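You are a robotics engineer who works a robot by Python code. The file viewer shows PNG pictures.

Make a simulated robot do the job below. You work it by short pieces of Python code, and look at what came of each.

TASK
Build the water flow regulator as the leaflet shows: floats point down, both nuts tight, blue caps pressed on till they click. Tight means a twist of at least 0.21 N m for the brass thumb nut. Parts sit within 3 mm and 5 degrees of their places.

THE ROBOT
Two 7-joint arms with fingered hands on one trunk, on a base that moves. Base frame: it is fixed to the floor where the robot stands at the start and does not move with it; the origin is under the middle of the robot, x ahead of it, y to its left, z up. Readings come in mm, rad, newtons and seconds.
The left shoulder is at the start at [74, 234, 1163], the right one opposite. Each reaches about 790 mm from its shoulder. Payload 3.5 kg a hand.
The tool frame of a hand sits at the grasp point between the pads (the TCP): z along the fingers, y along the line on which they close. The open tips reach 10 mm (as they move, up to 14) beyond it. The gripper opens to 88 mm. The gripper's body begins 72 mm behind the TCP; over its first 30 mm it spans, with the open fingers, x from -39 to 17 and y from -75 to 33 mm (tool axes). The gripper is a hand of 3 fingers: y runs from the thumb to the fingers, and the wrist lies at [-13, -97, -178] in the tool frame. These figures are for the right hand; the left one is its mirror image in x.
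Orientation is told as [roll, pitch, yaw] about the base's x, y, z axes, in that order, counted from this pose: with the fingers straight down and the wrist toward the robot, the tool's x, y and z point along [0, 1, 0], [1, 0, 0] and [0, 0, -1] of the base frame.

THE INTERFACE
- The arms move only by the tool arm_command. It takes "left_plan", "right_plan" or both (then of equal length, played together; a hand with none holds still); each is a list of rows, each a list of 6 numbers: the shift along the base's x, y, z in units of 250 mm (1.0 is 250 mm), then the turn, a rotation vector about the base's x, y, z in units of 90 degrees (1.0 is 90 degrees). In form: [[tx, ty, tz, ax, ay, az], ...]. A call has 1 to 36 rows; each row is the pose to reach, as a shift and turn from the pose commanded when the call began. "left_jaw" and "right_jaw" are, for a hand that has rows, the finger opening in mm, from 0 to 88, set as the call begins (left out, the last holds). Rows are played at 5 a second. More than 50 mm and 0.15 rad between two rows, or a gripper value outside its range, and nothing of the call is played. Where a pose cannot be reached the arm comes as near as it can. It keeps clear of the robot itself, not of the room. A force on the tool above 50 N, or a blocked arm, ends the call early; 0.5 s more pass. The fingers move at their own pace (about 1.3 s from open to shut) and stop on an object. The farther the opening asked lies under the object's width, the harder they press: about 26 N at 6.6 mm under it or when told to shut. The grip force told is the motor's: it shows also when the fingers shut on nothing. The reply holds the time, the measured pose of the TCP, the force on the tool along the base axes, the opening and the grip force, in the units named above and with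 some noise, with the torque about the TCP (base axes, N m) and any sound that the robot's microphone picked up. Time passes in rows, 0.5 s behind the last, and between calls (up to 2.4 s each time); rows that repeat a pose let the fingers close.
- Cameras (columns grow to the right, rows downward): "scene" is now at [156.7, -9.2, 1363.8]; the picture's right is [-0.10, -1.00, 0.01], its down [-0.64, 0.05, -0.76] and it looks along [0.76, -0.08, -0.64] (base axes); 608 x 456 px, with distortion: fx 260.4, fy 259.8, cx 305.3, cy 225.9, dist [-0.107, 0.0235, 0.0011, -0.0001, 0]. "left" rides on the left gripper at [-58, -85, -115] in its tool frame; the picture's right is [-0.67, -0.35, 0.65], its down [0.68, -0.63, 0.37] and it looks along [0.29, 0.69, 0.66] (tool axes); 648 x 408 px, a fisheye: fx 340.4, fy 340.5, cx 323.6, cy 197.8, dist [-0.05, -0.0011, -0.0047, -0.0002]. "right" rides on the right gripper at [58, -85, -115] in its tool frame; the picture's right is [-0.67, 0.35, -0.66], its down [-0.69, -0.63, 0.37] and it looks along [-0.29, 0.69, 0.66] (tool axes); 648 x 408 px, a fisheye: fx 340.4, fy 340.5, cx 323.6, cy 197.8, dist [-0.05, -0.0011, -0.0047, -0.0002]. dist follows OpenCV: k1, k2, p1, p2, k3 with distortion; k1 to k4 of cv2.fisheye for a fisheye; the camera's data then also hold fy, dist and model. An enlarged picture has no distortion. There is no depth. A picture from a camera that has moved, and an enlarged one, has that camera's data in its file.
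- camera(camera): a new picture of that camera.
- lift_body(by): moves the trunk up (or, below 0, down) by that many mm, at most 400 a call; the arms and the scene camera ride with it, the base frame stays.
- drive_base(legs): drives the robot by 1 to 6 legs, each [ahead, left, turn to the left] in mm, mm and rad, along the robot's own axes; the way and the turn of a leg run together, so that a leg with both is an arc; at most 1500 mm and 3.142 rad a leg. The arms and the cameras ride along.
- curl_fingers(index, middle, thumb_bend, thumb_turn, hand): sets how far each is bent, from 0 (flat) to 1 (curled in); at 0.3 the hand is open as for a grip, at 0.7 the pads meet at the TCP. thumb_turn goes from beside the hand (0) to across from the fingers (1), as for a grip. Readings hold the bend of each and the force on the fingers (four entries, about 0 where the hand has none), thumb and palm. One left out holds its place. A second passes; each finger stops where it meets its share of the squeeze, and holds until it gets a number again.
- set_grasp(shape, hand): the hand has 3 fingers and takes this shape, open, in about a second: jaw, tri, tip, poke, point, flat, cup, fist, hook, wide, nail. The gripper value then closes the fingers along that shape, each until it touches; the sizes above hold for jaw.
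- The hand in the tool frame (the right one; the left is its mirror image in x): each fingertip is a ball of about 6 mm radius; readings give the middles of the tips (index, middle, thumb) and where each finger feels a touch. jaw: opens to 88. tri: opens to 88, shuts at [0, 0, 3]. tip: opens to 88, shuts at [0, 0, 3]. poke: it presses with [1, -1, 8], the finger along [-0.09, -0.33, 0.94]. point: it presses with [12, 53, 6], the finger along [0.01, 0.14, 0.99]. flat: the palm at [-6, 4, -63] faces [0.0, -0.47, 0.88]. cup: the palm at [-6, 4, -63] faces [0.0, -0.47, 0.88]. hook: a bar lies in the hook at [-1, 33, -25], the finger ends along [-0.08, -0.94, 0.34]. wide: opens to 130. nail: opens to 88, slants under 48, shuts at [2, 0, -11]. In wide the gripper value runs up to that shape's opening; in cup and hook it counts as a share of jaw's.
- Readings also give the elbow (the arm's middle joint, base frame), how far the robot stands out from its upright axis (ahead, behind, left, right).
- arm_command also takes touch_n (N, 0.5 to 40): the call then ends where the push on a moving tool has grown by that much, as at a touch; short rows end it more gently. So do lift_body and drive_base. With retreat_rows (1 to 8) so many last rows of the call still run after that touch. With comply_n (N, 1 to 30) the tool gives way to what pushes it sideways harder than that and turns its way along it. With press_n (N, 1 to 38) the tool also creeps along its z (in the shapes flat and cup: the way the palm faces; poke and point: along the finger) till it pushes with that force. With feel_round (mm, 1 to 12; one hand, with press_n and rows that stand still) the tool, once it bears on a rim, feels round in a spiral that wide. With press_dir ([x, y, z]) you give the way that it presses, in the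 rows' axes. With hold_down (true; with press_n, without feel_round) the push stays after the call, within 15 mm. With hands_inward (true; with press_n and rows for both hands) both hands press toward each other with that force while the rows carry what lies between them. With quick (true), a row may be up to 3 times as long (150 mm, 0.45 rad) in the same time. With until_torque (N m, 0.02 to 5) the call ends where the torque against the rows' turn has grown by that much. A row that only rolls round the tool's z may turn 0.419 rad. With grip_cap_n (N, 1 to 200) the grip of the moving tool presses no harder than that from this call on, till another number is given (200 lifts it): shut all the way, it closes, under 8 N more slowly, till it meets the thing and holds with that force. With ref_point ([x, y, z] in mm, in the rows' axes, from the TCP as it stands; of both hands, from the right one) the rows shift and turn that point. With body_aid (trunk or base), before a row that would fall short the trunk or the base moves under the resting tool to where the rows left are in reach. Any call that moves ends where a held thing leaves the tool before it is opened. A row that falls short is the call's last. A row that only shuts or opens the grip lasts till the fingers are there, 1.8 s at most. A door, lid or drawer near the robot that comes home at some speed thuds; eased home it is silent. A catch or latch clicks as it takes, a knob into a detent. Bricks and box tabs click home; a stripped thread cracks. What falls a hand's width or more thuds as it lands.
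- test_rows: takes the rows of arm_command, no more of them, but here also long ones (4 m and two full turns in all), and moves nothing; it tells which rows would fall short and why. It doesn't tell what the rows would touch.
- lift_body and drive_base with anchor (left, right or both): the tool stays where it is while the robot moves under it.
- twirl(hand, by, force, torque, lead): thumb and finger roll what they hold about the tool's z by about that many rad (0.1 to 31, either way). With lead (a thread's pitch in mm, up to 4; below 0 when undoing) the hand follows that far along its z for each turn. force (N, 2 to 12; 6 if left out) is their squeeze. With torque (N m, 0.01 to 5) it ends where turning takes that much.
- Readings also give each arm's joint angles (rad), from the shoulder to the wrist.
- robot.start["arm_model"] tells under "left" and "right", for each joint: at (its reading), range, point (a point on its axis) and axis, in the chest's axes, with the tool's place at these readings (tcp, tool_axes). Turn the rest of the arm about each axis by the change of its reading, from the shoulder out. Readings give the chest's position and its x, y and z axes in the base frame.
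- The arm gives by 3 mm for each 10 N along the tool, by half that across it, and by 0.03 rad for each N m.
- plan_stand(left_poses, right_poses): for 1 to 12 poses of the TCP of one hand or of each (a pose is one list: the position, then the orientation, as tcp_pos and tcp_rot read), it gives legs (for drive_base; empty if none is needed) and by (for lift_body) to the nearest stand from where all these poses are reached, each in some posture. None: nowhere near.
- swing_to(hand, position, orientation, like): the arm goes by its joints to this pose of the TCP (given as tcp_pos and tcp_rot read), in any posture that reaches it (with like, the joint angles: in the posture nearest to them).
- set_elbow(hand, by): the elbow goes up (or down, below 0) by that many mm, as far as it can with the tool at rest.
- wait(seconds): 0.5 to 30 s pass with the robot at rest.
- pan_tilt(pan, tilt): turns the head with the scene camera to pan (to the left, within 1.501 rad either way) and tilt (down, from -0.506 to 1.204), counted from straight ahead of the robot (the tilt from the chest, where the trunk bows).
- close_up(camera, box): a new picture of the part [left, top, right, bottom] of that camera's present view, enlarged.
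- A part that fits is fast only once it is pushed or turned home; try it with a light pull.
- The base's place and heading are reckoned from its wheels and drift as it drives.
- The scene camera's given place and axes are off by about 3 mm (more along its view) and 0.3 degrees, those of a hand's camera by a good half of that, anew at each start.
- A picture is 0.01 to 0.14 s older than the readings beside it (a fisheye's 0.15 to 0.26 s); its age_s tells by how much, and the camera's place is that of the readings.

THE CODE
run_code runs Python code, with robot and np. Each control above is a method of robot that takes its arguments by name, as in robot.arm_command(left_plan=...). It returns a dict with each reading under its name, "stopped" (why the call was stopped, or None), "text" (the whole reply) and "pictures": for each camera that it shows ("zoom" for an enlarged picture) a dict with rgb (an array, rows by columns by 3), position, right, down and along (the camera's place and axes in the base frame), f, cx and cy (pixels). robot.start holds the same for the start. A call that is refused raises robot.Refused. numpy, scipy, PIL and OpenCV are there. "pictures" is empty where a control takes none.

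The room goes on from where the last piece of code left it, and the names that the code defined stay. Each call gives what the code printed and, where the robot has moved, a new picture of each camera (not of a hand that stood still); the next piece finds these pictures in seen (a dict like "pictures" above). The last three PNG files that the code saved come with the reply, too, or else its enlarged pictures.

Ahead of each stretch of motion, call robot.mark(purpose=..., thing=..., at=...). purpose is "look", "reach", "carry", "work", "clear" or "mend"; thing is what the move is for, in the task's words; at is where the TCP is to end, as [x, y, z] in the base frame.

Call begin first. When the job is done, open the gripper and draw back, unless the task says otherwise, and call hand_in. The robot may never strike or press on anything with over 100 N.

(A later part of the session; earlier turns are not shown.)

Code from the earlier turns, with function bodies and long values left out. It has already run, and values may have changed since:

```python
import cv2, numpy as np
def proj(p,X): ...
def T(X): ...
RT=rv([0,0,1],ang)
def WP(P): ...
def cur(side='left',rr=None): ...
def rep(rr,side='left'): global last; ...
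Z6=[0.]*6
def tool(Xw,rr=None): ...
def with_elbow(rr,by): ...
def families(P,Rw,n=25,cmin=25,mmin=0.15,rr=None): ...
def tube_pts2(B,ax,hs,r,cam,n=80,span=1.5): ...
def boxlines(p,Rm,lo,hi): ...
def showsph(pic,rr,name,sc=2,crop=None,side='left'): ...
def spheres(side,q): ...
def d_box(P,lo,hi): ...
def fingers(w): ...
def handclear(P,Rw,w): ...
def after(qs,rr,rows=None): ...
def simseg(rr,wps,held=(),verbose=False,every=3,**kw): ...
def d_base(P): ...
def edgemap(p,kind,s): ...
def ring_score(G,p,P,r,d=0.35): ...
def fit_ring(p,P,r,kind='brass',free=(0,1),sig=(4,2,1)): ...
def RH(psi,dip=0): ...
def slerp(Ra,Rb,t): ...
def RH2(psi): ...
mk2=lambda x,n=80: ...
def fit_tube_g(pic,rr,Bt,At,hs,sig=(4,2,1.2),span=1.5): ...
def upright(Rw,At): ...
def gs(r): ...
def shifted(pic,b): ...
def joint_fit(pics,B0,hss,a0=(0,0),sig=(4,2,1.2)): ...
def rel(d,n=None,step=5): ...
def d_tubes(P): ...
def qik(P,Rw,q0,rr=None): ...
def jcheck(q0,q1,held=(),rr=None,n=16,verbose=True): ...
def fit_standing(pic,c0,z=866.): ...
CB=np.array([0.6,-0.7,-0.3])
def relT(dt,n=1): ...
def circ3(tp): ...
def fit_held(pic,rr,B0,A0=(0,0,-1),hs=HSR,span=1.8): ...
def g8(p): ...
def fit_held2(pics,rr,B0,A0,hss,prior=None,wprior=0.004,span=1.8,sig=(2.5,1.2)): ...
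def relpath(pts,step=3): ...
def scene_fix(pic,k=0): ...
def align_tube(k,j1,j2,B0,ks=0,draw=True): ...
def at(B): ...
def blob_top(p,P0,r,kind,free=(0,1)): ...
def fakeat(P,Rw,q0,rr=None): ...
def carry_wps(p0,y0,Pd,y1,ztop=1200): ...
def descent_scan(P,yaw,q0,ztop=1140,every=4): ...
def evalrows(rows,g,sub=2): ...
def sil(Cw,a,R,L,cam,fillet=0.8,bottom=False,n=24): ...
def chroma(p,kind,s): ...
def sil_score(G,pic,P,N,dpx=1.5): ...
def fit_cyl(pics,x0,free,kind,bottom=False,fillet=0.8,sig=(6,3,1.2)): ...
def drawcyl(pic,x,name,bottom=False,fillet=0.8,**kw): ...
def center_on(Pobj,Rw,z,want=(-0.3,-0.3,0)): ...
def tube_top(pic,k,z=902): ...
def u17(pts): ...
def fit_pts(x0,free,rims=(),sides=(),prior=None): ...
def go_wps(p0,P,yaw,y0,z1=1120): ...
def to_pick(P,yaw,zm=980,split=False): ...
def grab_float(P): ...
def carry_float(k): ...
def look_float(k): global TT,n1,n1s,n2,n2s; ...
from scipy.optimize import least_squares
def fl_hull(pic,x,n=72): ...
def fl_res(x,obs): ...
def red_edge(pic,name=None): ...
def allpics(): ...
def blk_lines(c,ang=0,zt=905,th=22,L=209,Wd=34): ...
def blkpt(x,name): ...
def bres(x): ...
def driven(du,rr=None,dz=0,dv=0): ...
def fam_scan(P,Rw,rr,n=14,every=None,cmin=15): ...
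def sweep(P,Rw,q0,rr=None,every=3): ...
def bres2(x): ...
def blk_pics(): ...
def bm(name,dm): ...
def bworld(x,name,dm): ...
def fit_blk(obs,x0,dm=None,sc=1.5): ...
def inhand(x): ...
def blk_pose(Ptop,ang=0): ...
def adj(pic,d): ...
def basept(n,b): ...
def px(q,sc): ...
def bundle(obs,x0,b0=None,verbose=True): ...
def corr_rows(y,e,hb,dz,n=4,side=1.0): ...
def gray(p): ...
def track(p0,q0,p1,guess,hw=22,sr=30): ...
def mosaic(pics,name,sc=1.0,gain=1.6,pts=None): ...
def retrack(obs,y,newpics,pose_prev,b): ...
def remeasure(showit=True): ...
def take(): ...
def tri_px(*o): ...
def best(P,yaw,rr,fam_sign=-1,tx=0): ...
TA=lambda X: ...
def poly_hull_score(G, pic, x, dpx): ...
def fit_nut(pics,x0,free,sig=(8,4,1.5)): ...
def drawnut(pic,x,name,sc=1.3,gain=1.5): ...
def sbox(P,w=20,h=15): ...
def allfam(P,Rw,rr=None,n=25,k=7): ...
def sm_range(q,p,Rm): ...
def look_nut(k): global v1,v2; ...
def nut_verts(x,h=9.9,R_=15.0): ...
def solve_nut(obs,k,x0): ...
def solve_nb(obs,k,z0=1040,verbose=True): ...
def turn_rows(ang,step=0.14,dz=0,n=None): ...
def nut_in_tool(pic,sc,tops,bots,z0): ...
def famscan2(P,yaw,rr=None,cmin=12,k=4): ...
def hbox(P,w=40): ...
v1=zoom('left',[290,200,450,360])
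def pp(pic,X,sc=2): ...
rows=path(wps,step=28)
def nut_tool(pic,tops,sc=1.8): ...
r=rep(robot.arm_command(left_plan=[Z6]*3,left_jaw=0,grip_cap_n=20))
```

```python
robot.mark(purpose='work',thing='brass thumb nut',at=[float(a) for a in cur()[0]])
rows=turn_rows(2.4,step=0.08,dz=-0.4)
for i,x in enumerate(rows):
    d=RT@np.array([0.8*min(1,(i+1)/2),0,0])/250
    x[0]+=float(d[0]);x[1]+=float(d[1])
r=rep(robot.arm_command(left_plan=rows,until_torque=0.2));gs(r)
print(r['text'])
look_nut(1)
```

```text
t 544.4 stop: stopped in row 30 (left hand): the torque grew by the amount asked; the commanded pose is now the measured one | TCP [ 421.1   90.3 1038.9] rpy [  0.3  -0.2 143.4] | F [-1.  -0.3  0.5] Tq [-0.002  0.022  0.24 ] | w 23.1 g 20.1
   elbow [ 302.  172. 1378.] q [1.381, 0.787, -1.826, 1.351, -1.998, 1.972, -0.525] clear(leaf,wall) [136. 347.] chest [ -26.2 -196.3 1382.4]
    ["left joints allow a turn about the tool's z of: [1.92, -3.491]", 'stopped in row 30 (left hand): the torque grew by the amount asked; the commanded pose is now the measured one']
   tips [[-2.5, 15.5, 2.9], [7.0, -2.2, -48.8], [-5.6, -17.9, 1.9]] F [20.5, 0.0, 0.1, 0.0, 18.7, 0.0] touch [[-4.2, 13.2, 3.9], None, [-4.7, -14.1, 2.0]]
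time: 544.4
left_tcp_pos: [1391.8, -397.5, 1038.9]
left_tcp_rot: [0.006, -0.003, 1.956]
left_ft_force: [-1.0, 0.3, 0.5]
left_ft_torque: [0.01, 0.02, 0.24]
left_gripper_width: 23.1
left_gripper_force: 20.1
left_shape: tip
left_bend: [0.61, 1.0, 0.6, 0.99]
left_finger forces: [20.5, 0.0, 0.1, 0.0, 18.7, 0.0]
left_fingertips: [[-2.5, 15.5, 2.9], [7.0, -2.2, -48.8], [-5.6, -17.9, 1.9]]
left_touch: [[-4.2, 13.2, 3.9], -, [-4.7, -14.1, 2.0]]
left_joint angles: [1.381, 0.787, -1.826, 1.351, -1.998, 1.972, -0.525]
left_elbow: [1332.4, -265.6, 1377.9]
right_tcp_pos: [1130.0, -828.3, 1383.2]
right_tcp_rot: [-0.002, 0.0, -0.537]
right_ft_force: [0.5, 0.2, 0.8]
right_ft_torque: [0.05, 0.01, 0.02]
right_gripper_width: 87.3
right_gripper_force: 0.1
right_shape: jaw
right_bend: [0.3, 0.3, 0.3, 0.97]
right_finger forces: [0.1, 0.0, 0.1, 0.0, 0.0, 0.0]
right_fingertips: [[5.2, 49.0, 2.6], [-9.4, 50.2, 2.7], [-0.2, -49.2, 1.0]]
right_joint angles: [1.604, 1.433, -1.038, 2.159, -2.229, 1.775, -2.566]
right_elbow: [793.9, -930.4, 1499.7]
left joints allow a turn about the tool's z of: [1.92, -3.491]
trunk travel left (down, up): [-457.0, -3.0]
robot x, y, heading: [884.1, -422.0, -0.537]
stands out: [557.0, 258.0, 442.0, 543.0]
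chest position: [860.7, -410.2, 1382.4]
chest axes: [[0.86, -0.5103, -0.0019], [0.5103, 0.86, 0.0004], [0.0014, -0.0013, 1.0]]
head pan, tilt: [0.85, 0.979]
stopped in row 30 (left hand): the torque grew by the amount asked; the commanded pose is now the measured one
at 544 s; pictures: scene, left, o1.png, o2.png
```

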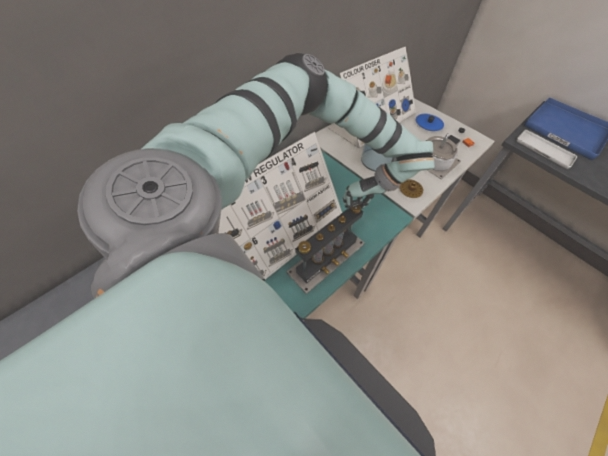

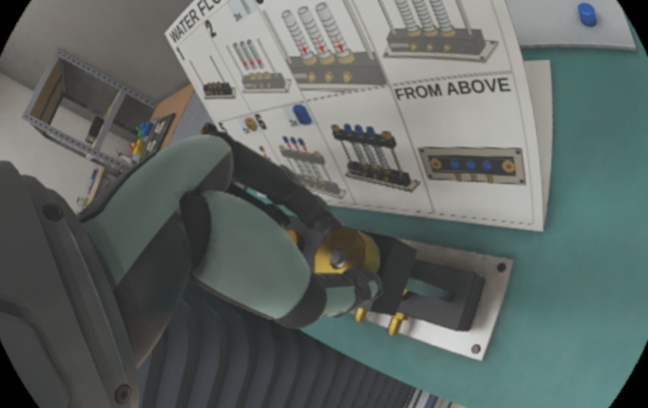

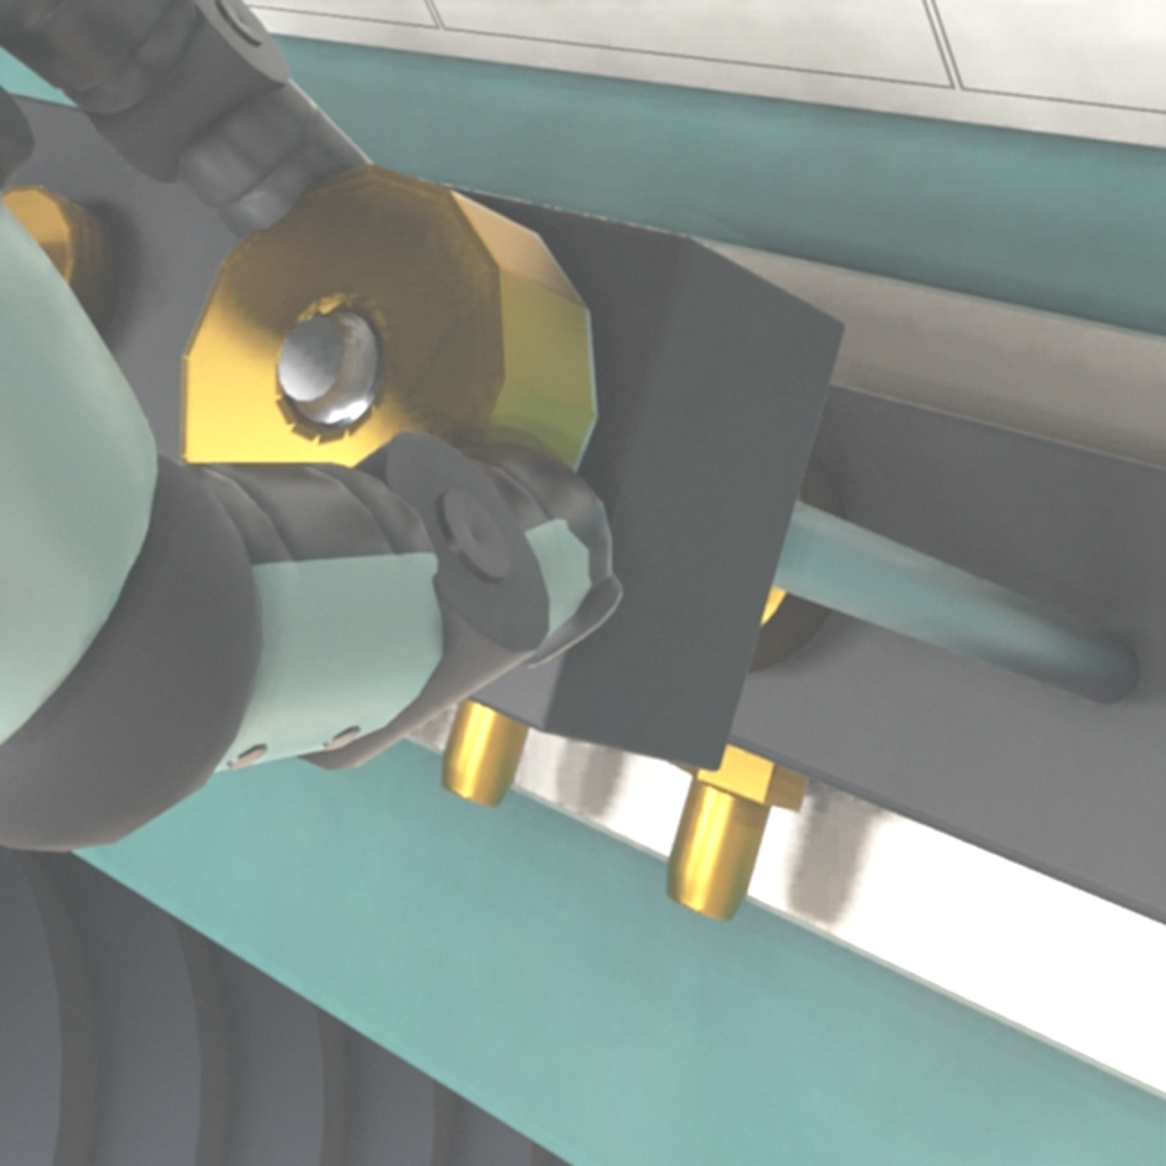

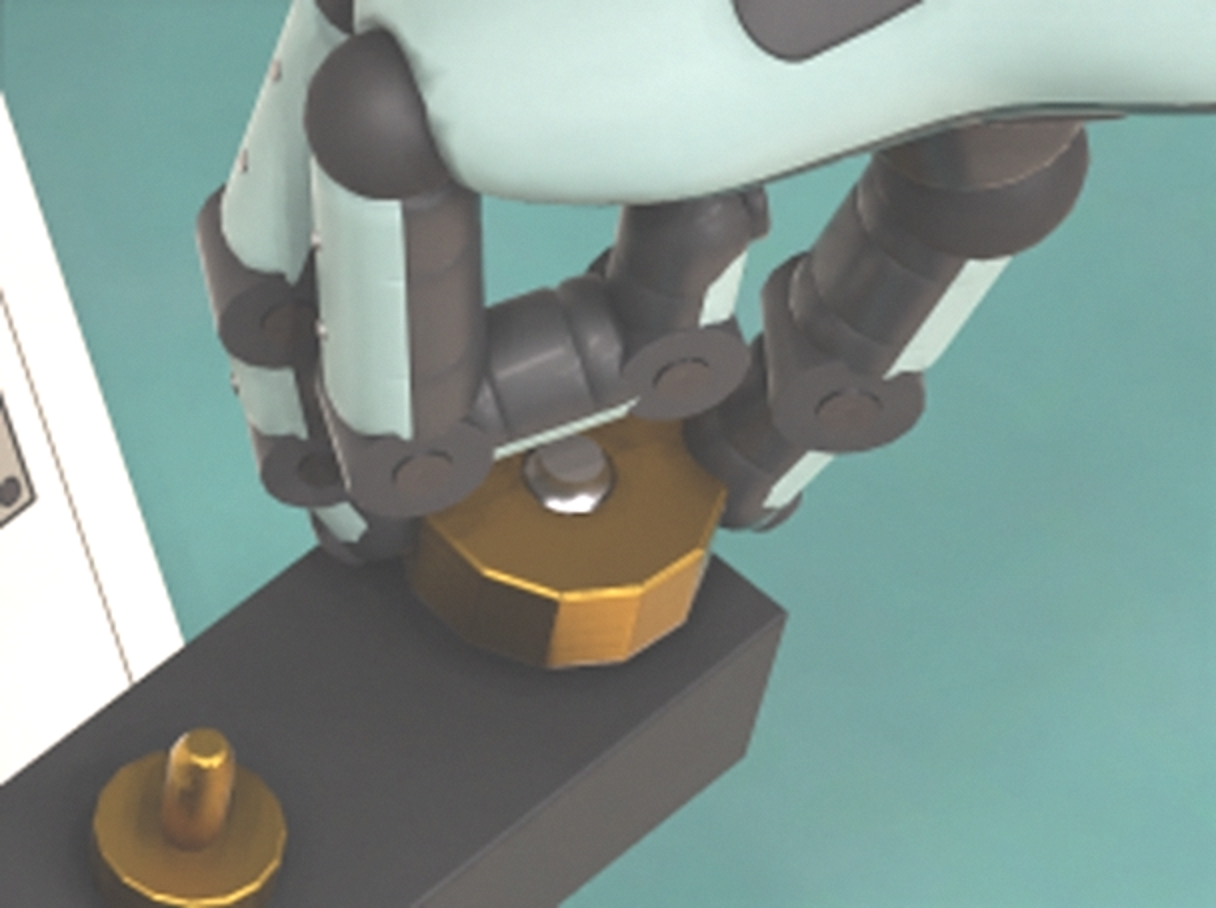

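```python
robot.mark(purpose='work',thing='brass thumb nut',at=[float(a) for a in cur()[0]])
rows=turn_rows(0.16,step=0.04);rows+=[rows[-1]]*4
r=rep(robot.arm_command(left_plan=rows,until_torque=0.12));gs(r)
print([l for l in r['text'].split('\n') if 'mean' in l or 'ft_' in l])
look_nut(1)
```

```text
t 546.0 stop: None | TCP [ 423.1   93.2 1038.8] rpy [  0.2   0.2 134. ] | F [ 8.4  5.2 -3. ] Tq [ 0.014 -0.003  0.1  ] | w 22.8 g 20.1
   elbow [ 302.  173. 1385.] q [1.412, 0.794, -1.864, 1.422, -2.051, 1.934, -0.586] clear(leaf,wall) [129. 345.] chest [ -22.  -193.4 1381.8]
    ["left joints allow a turn about the tool's z of: [1.745, -3.665]"]
   tips [[-5.0, 14.2, 3.0], [7.0, -2.2, -48.8], [-1.5, -17.0, 2.7]] F [14.8, 0.1, 0.0, 0.0, 18.6, 0.0] touch [[-3.6, 11.4, 4.1], None, [-0.9, -13.7, 1.3]]
['left_tcp_pos: [1395.0, -396.1, 1038.8]', 'left_tcp_rot: [0.003, 0.004, 1.792]', 'left_ft_force: [9.9, 0.1, -3.0]', 'left_mean force: [7.66, 0.67, -2.09]', 'left_ft_torque: [0.01, -0.01, 0.1]', 'left_gripper_width: 22.8', 'left_gripper_force: 20.1', 'left_shape: tip', 'left_bend: [0.63, 1.0, 0.6, 1.0]', 'left_finger forces: [14.8, 0.1, 0.0, 0.0, 18.6, 0.0]', 'left_fingertips: [[-5.0, 14.2, 3.0], [7.0, -2.2, -48.8], [-1.5, -17.0, 2.7]]', 'left_touch: [[-3.6, 11.4, 4.1], -, [-0.9, -13.7, 1.3]]', 'left_joint angles: [1.412, 0.794, -1.864, 1.422, -2.051, 1.934, -0.586]', 'left_elbow: [1333.4, -264.7, 1385.2]', 'right_ft_force: [0.5, -0.2, -0.1]', 'right_mean force: [-0.05, 0.09, -0.02]', 'right_ft_torque: [-0.02, -0.03, -0.01]']
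at 546 s; pictures: scene, left, o1.png, o2.png
```

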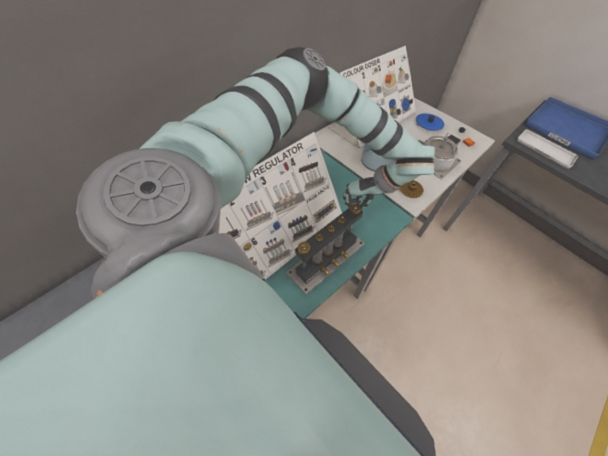

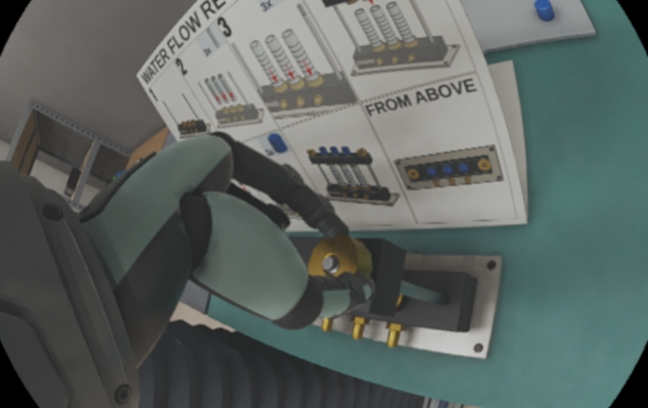

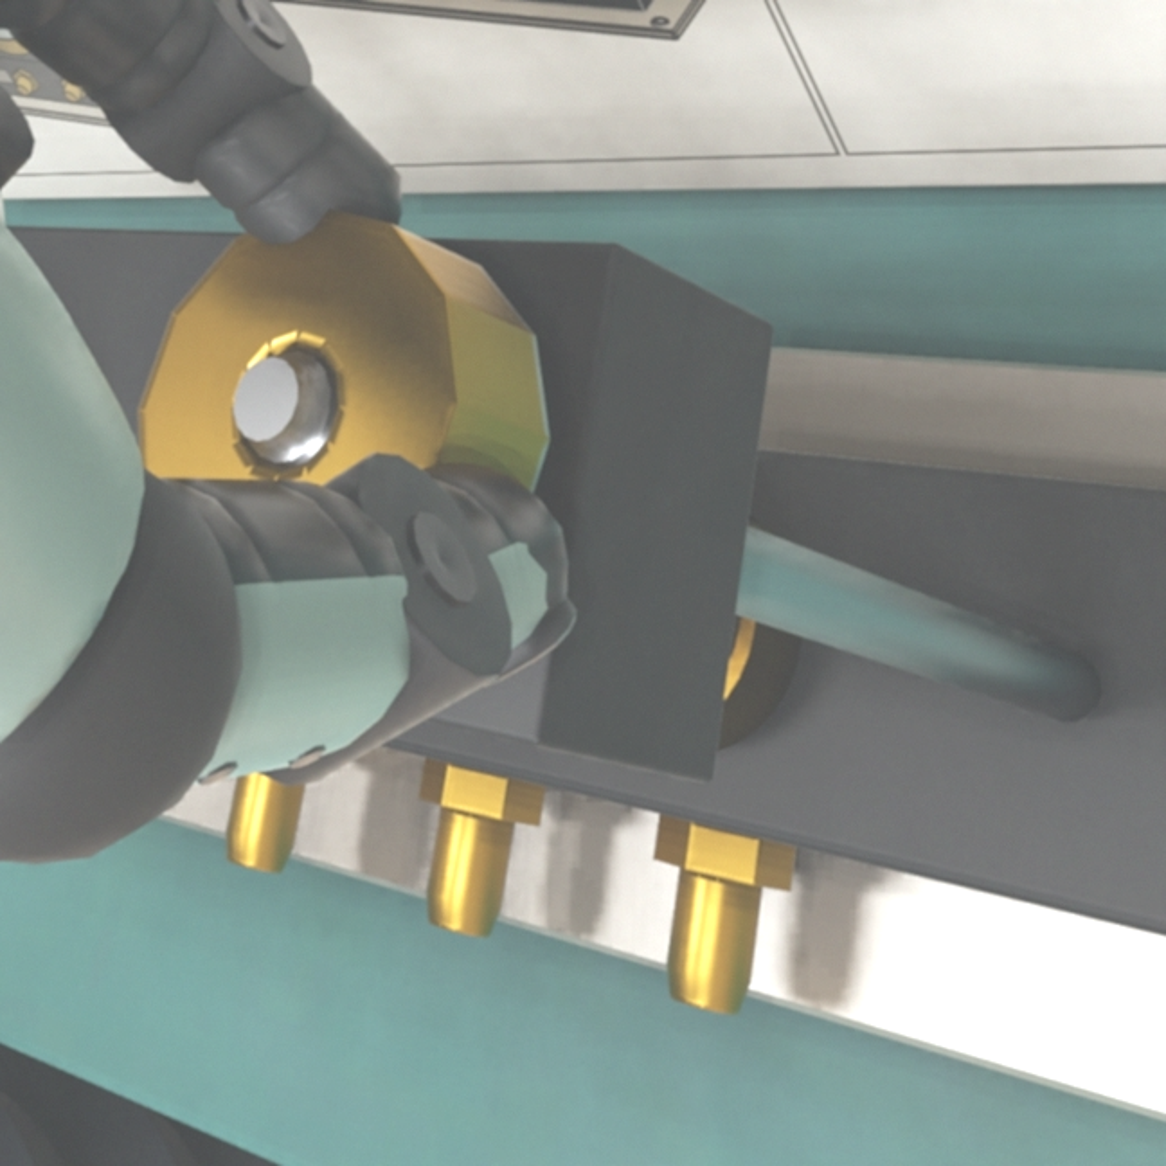

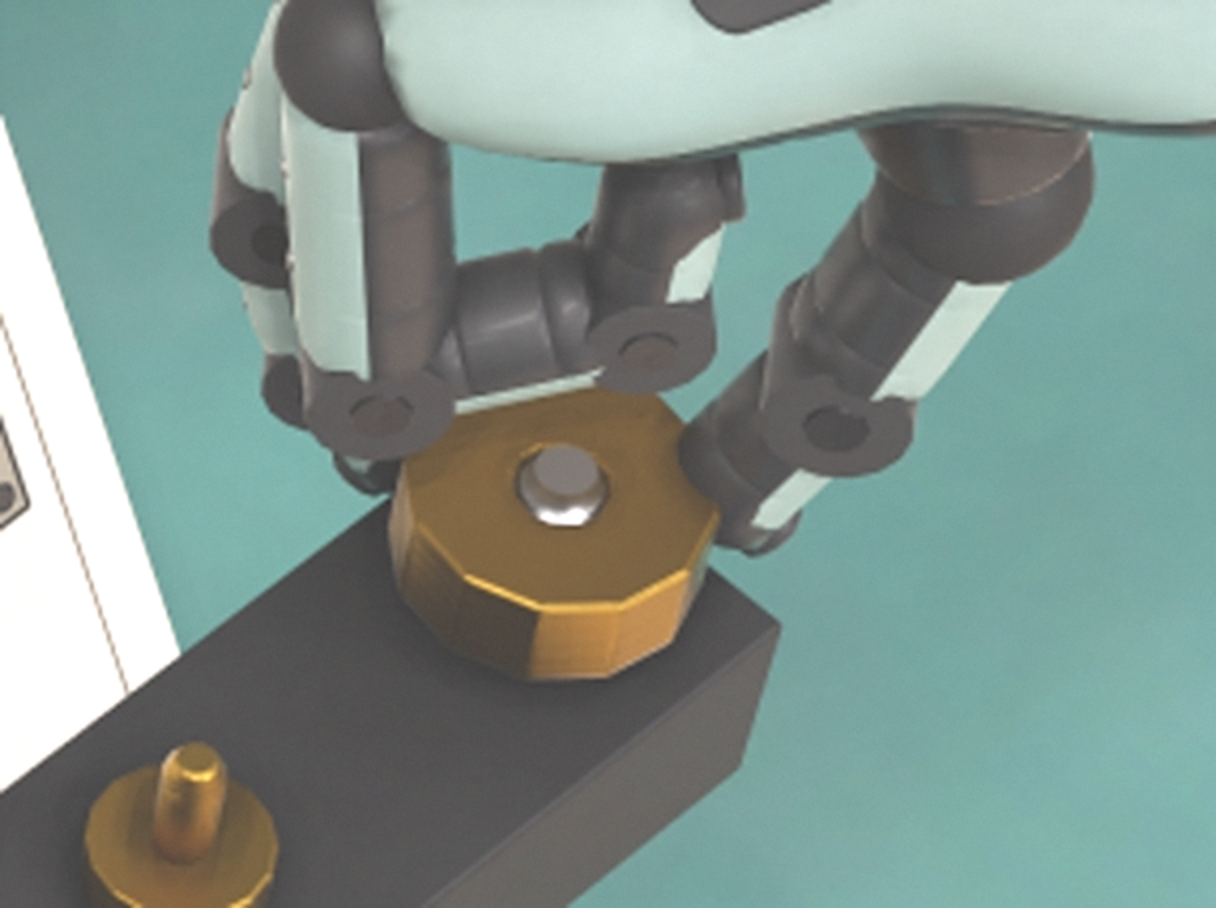

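```python
p0=T(cur()[0])
robot.mark(purpose='mend',thing='brass thumb nut',at=[float(a) for a in WP(p0+[0,0,24])])
rows=[Z6,Z6]+rel([0,0,24],n=2)
r=rep(robot.arm_command(left_plan=rows,left_jaw=50,grip_cap_n=200));gs(r)
r=rep(robot.set_grasp(shape='jaw',hand='left'));gs(r)
look_nut(1)
```

```text
t 548.8 stop: None | TCP [ 420.4   91.6 1063. ] rpy [  0.3   0.2 134. ] | F [ 0.1 -0.4  0. ] Tq [-0.009 -0.005  0.03 ] | w 51.0 g 0.1
   elbow [ 299.  176. 1402.] q [1.464, 0.826, -1.869, 1.468, -2.037, 1.97, -0.6] clear(leaf,wall) [144. 343.] chest [ -24.9 -195.7 1382.6]
    ["left joints allow a turn about the tool's z of: [1.745, -3.142]"]
   tips [[0.5, 30.9, 3.6], [6.8, -4.0, -39.8], [0.3, -31.9, 2.2]] F [0.0, 0.0, 0.0, 0.1, 0.0, 0.0] touch None
t 549.7 stop: None | TCP [ 420.4   91.6 1062.9] rpy [  0.3   0.2 134. ] | F [-0.3  0.3 -0.6] Tq [ 0.009  0.005 -0.01 ] | w 81.1 g 0.0
   elbow [ 299.  176. 1402.] q [1.464, 0.826, -1.869, 1.468, -2.035, 1.972, -0.6] clear(leaf,wall) [144. 343.] chest [ -24.7 -195.6 1382.6]
   tips [[-5.4, 49.1, 2.6], [9.4, 44.7, 3.9], [0.3, -49.9, 1.0]] F [0.0, 0.1, 0.0, 0.0, 0.1, 0.0] touch None
at 550 s; pictures: scene, left, o1.png, o2.png
```

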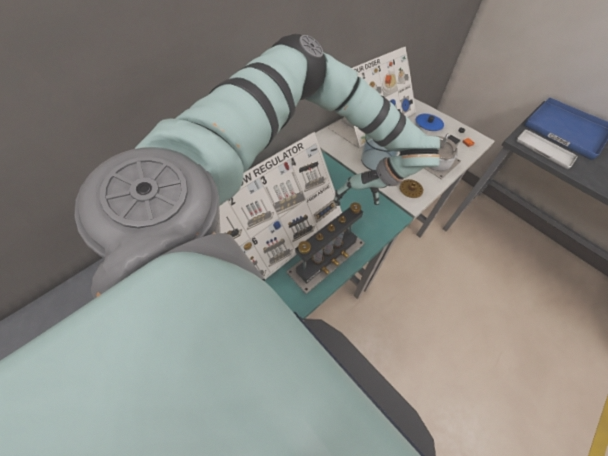

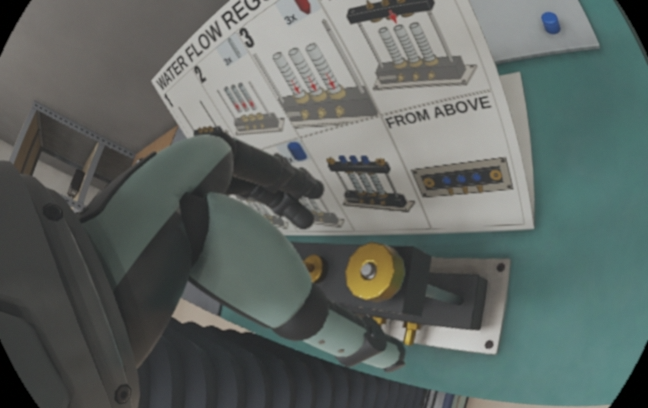

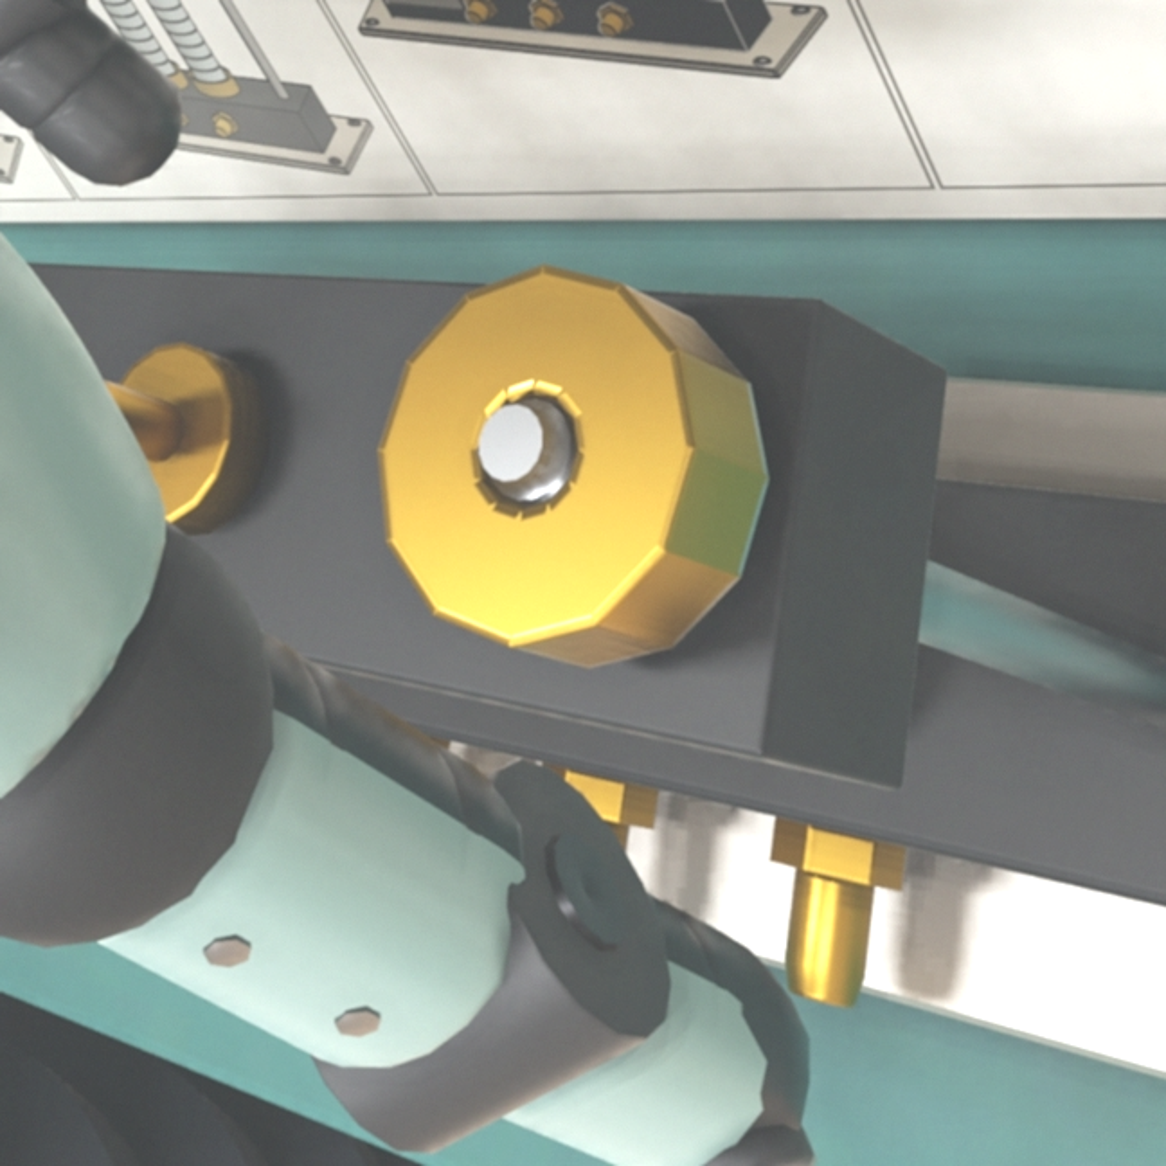

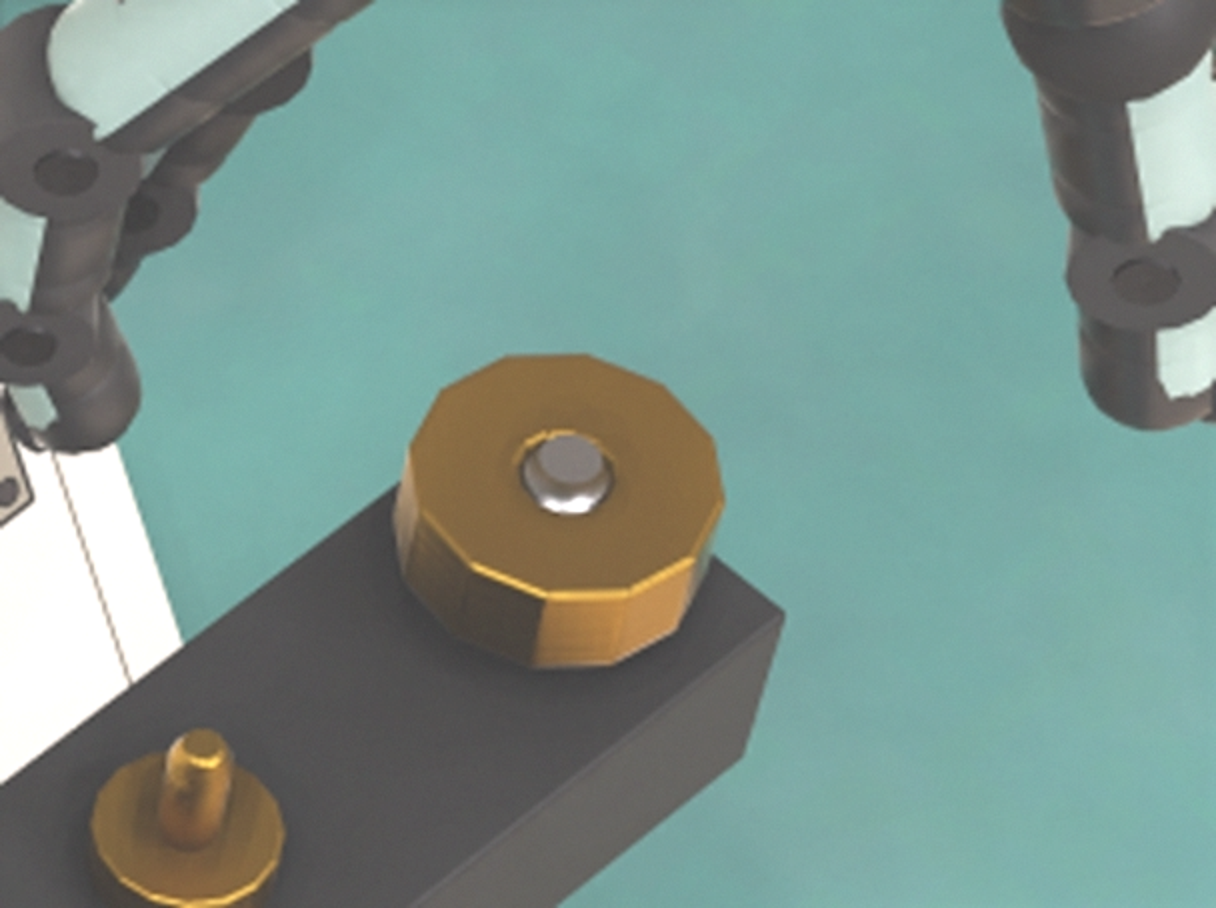

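```python
xr=nut_tool(v1,[(545,266),(621,283),(676,350),(693,449),(665,549),(596,622),(512,645),(437,613),(388,541),(379,452),(408,363),(469,295)])
NB=np.array([-1.0,-4.1,-1.9])
d=tool(WP(xr[:3]))
# the outer vertices were picked here, so less depth bias: fix the depth by the known top height instead
cam=np.array([-58,-85,-115.]);zt=T(cur()[0])[2]-1042.2
d2=cam+(d-cam)*(zt-cam[2])/(d[2]-cam[2])+[-0.15,-2.1,0]
print('est1',(d+NB).round(1),'est2',d2.round(1))
```

```text
nut top bench [ 421.97   89.86 1041.3 ] ang 5.8 in tool [ 0.03 -2.29 21.61] rms px 0.53
est1 [-1.  -6.4 19.7] est2 [-0.5 -4.9 20.7]
at 550 s; pictures: none, as the robot has not moved
```

```python
dt=[-1.3,-4.2,23.5]
robot.mark(purpose='reach',thing='brass thumb nut',at=[float(a) for a in cur()[0]+cur()[1]@np.array(dt)])
rows=[relT([-0.8,-2.5,3],1)[0],relT([-1.3,-4.2,9],1)[0],relT([-1.3,-4.2,16],1)[0],relT([-1.3,-4.2,21],1)[0],relT(dt,1)[0]]
r=rep(robot.arm_command(left_plan=rows,left_jaw=42));gs(r)
look_nut(1)
```

```text
t 551.0 stop: None | TCP [ 425.6   87.6 1040.2] rpy [  0.3   0.2 134. ] | F [ 0.2 -1.1  0.4] Tq [-0.036  0.002  0.   ] | w 41.8 g 0.0
   elbow [ 302.  166. 1382.] q [1.419, 0.775, -1.869, 1.398, -2.039, 1.941, -0.599] clear(leaf,wall) [136. 352.] chest [ -24.7 -195.6 1382.6]
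    ["left joints allow a turn about the tool's z of: [1.745, -3.665]"]
   tips [[-5.0, 27.3, 2.8], [8.9, 27.4, 3.9], [0.0, -26.4, 3.1]] F [0.0, 0.0, 0.0, 0.1, 0.0, 0.0] touch None
at 551 s; pictures: scene, left, o1.png, o2.png
```

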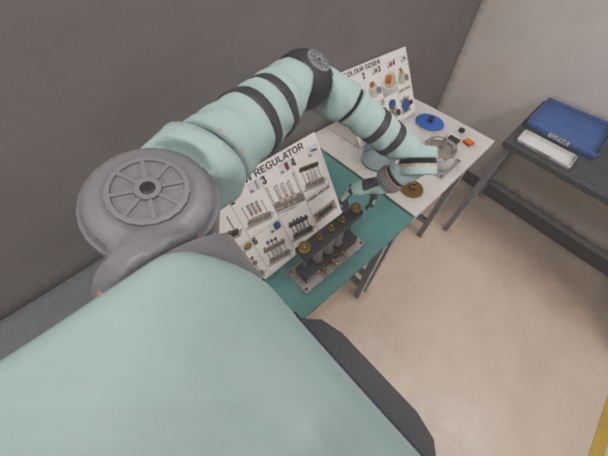

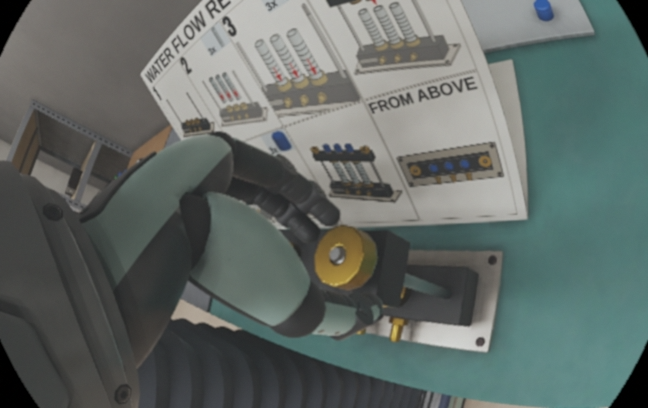

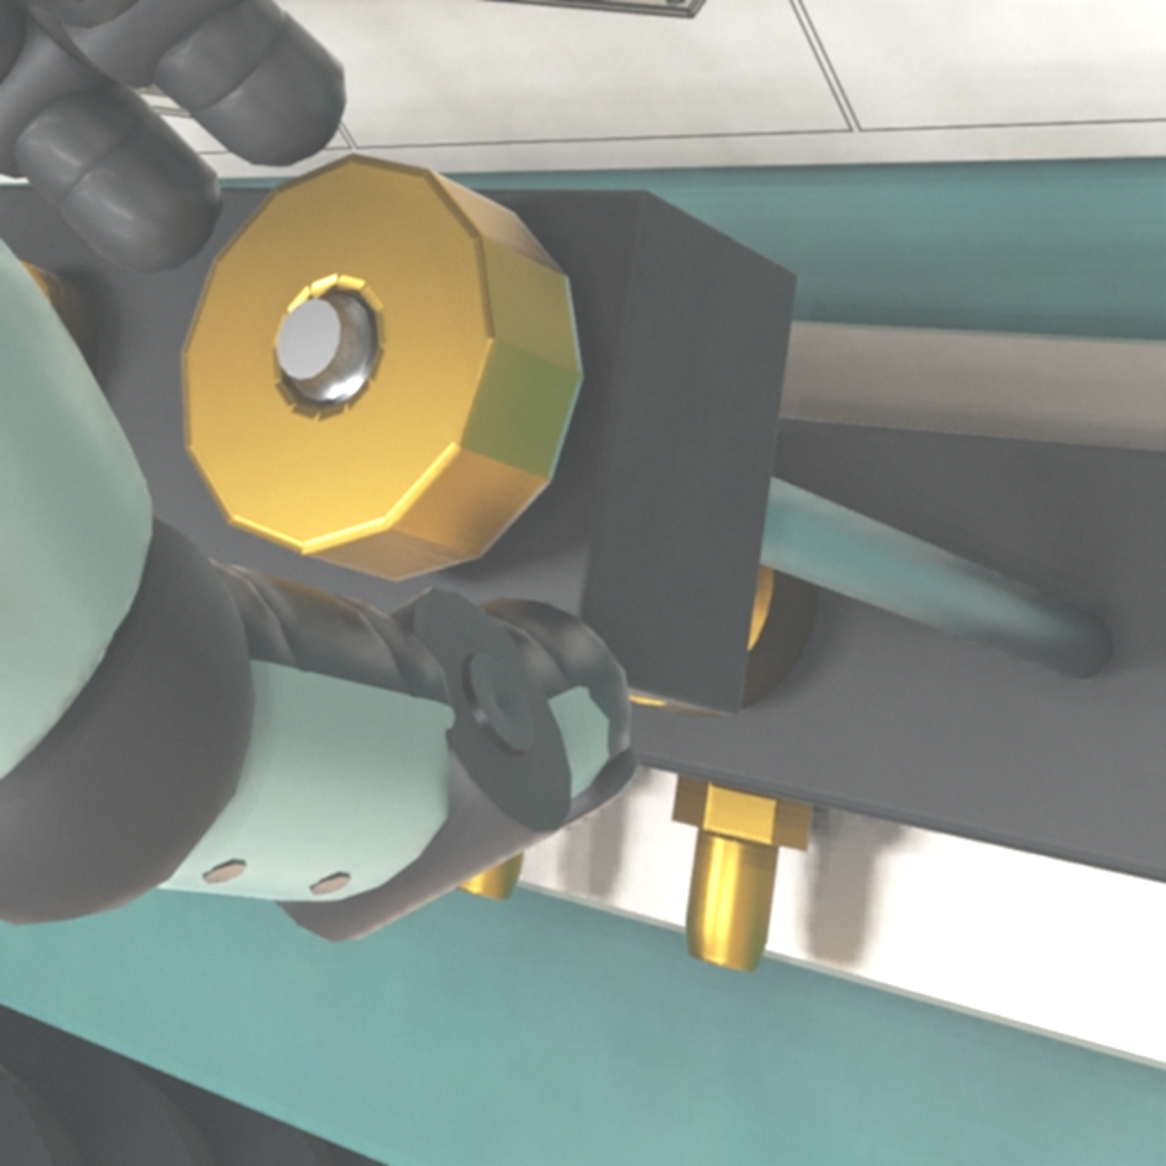

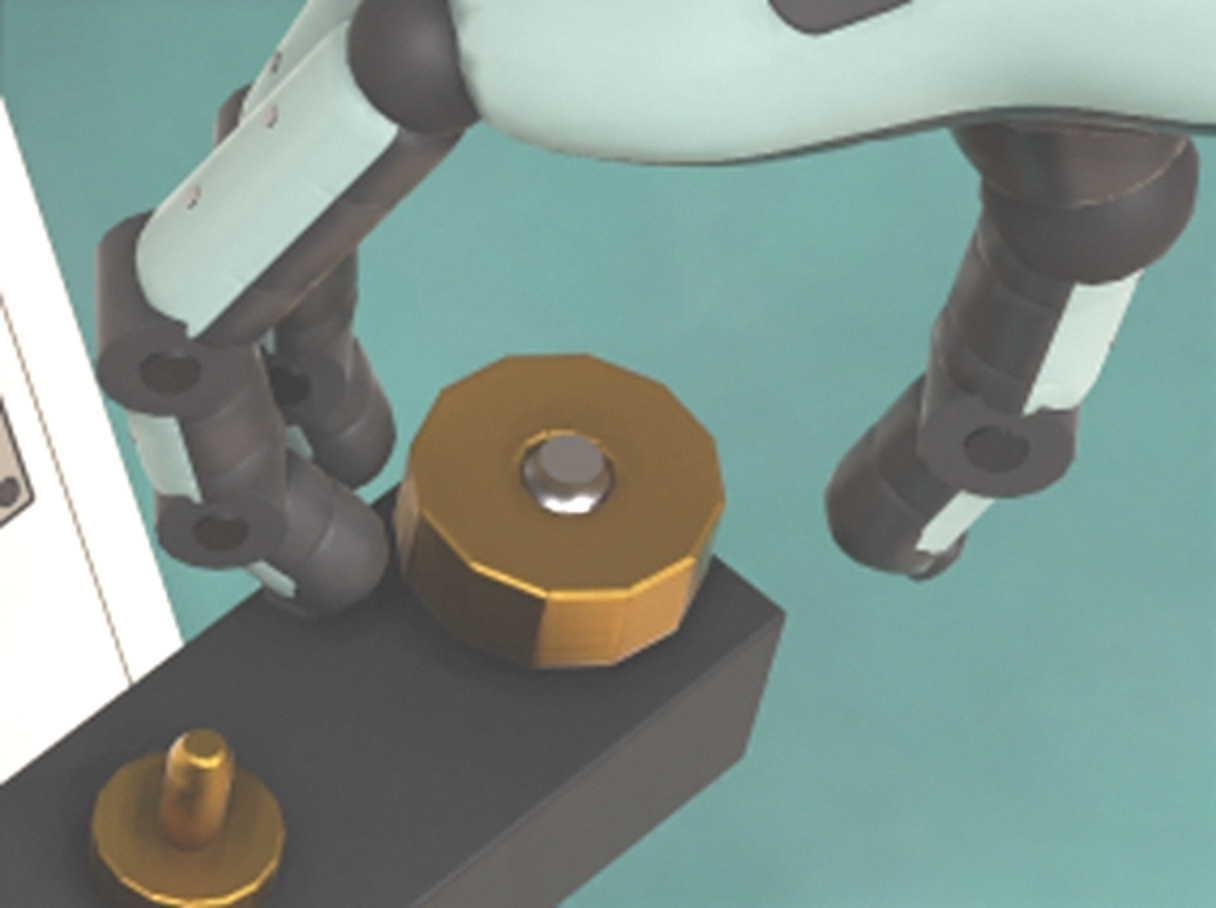

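```python
xr=nut_tool(v1,[(353,153),(432,171),(483,236),(494,339),(460,446),(388,522),(303,553),(229,522),(186,447),(181,355),(213,261),(276,187)])
robot.mark(purpose='reach',thing='brass thumb nut',at=[float(a) for a in cur()[0]+cur()[1]@np.array([0,3.3,0.5])])
x=relT([0,3.3,0.5],1)
r=rep(robot.arm_command(left_plan=x))
r=rep(robot.arm_command(left_plan=[Z6]*3,left_jaw=0,grip_cap_n=26));gs(r)
look_nut(1)
```

```text
nut top bench [ 423.36   89.02 1039.68] ang 5.6 in tool [0.62 2.54 0.52] rms px 0.8
t 551.7 stop: None | TCP [ 423.    90.2 1041.1] rpy [  0.3   0.2 134. ] | F [ 1.4 -0.7 -0.1] Tq [ 0.058  0.    -0.01 ] | w 42.0 g 0.1
   elbow [ 304.  172. 1385.] q [1.417, 0.789, -1.869, 1.417, -2.042, 1.934, -0.59] clear(leaf,wall) [133. 348.] chest [ -24.9 -195.5 1382.6]
    ["left joints allow a turn about the tool's z of: [1.745, -3.665]"]
t 553.8 stop: None | TCP [ 424.4   90.2 1041.2] rpy [  0.2   0.1 133.8] | F [5.4 2.  0.8] Tq [0.039 0.071 0.   ] | w 17.5 g 25.9
   elbow [ 304.  172. 1385.] q [1.417, 0.787, -1.871, 1.412, -2.042, 1.934, -0.593] clear(leaf,wall) [133. 350.] chest [ -23.5 -196.5 1382.4]
    ["left joints allow a turn about the tool's z of: [1.745, -3.665]"]
   tips [[-13.8, 8.9, 2.0], [10.7, 17.2, 4.3], [0.0, -15.7, 1.8]] F [11.9, 11.8, 0.1, 0.0, 20.9, 0.0] touch [[-11.0, 8.1, 1.5], [10.0, 13.3, 4.0], [0.6, -13.6, 1.3]]
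at 554 s; pictures: scene, left, o1.png, o2.png
```

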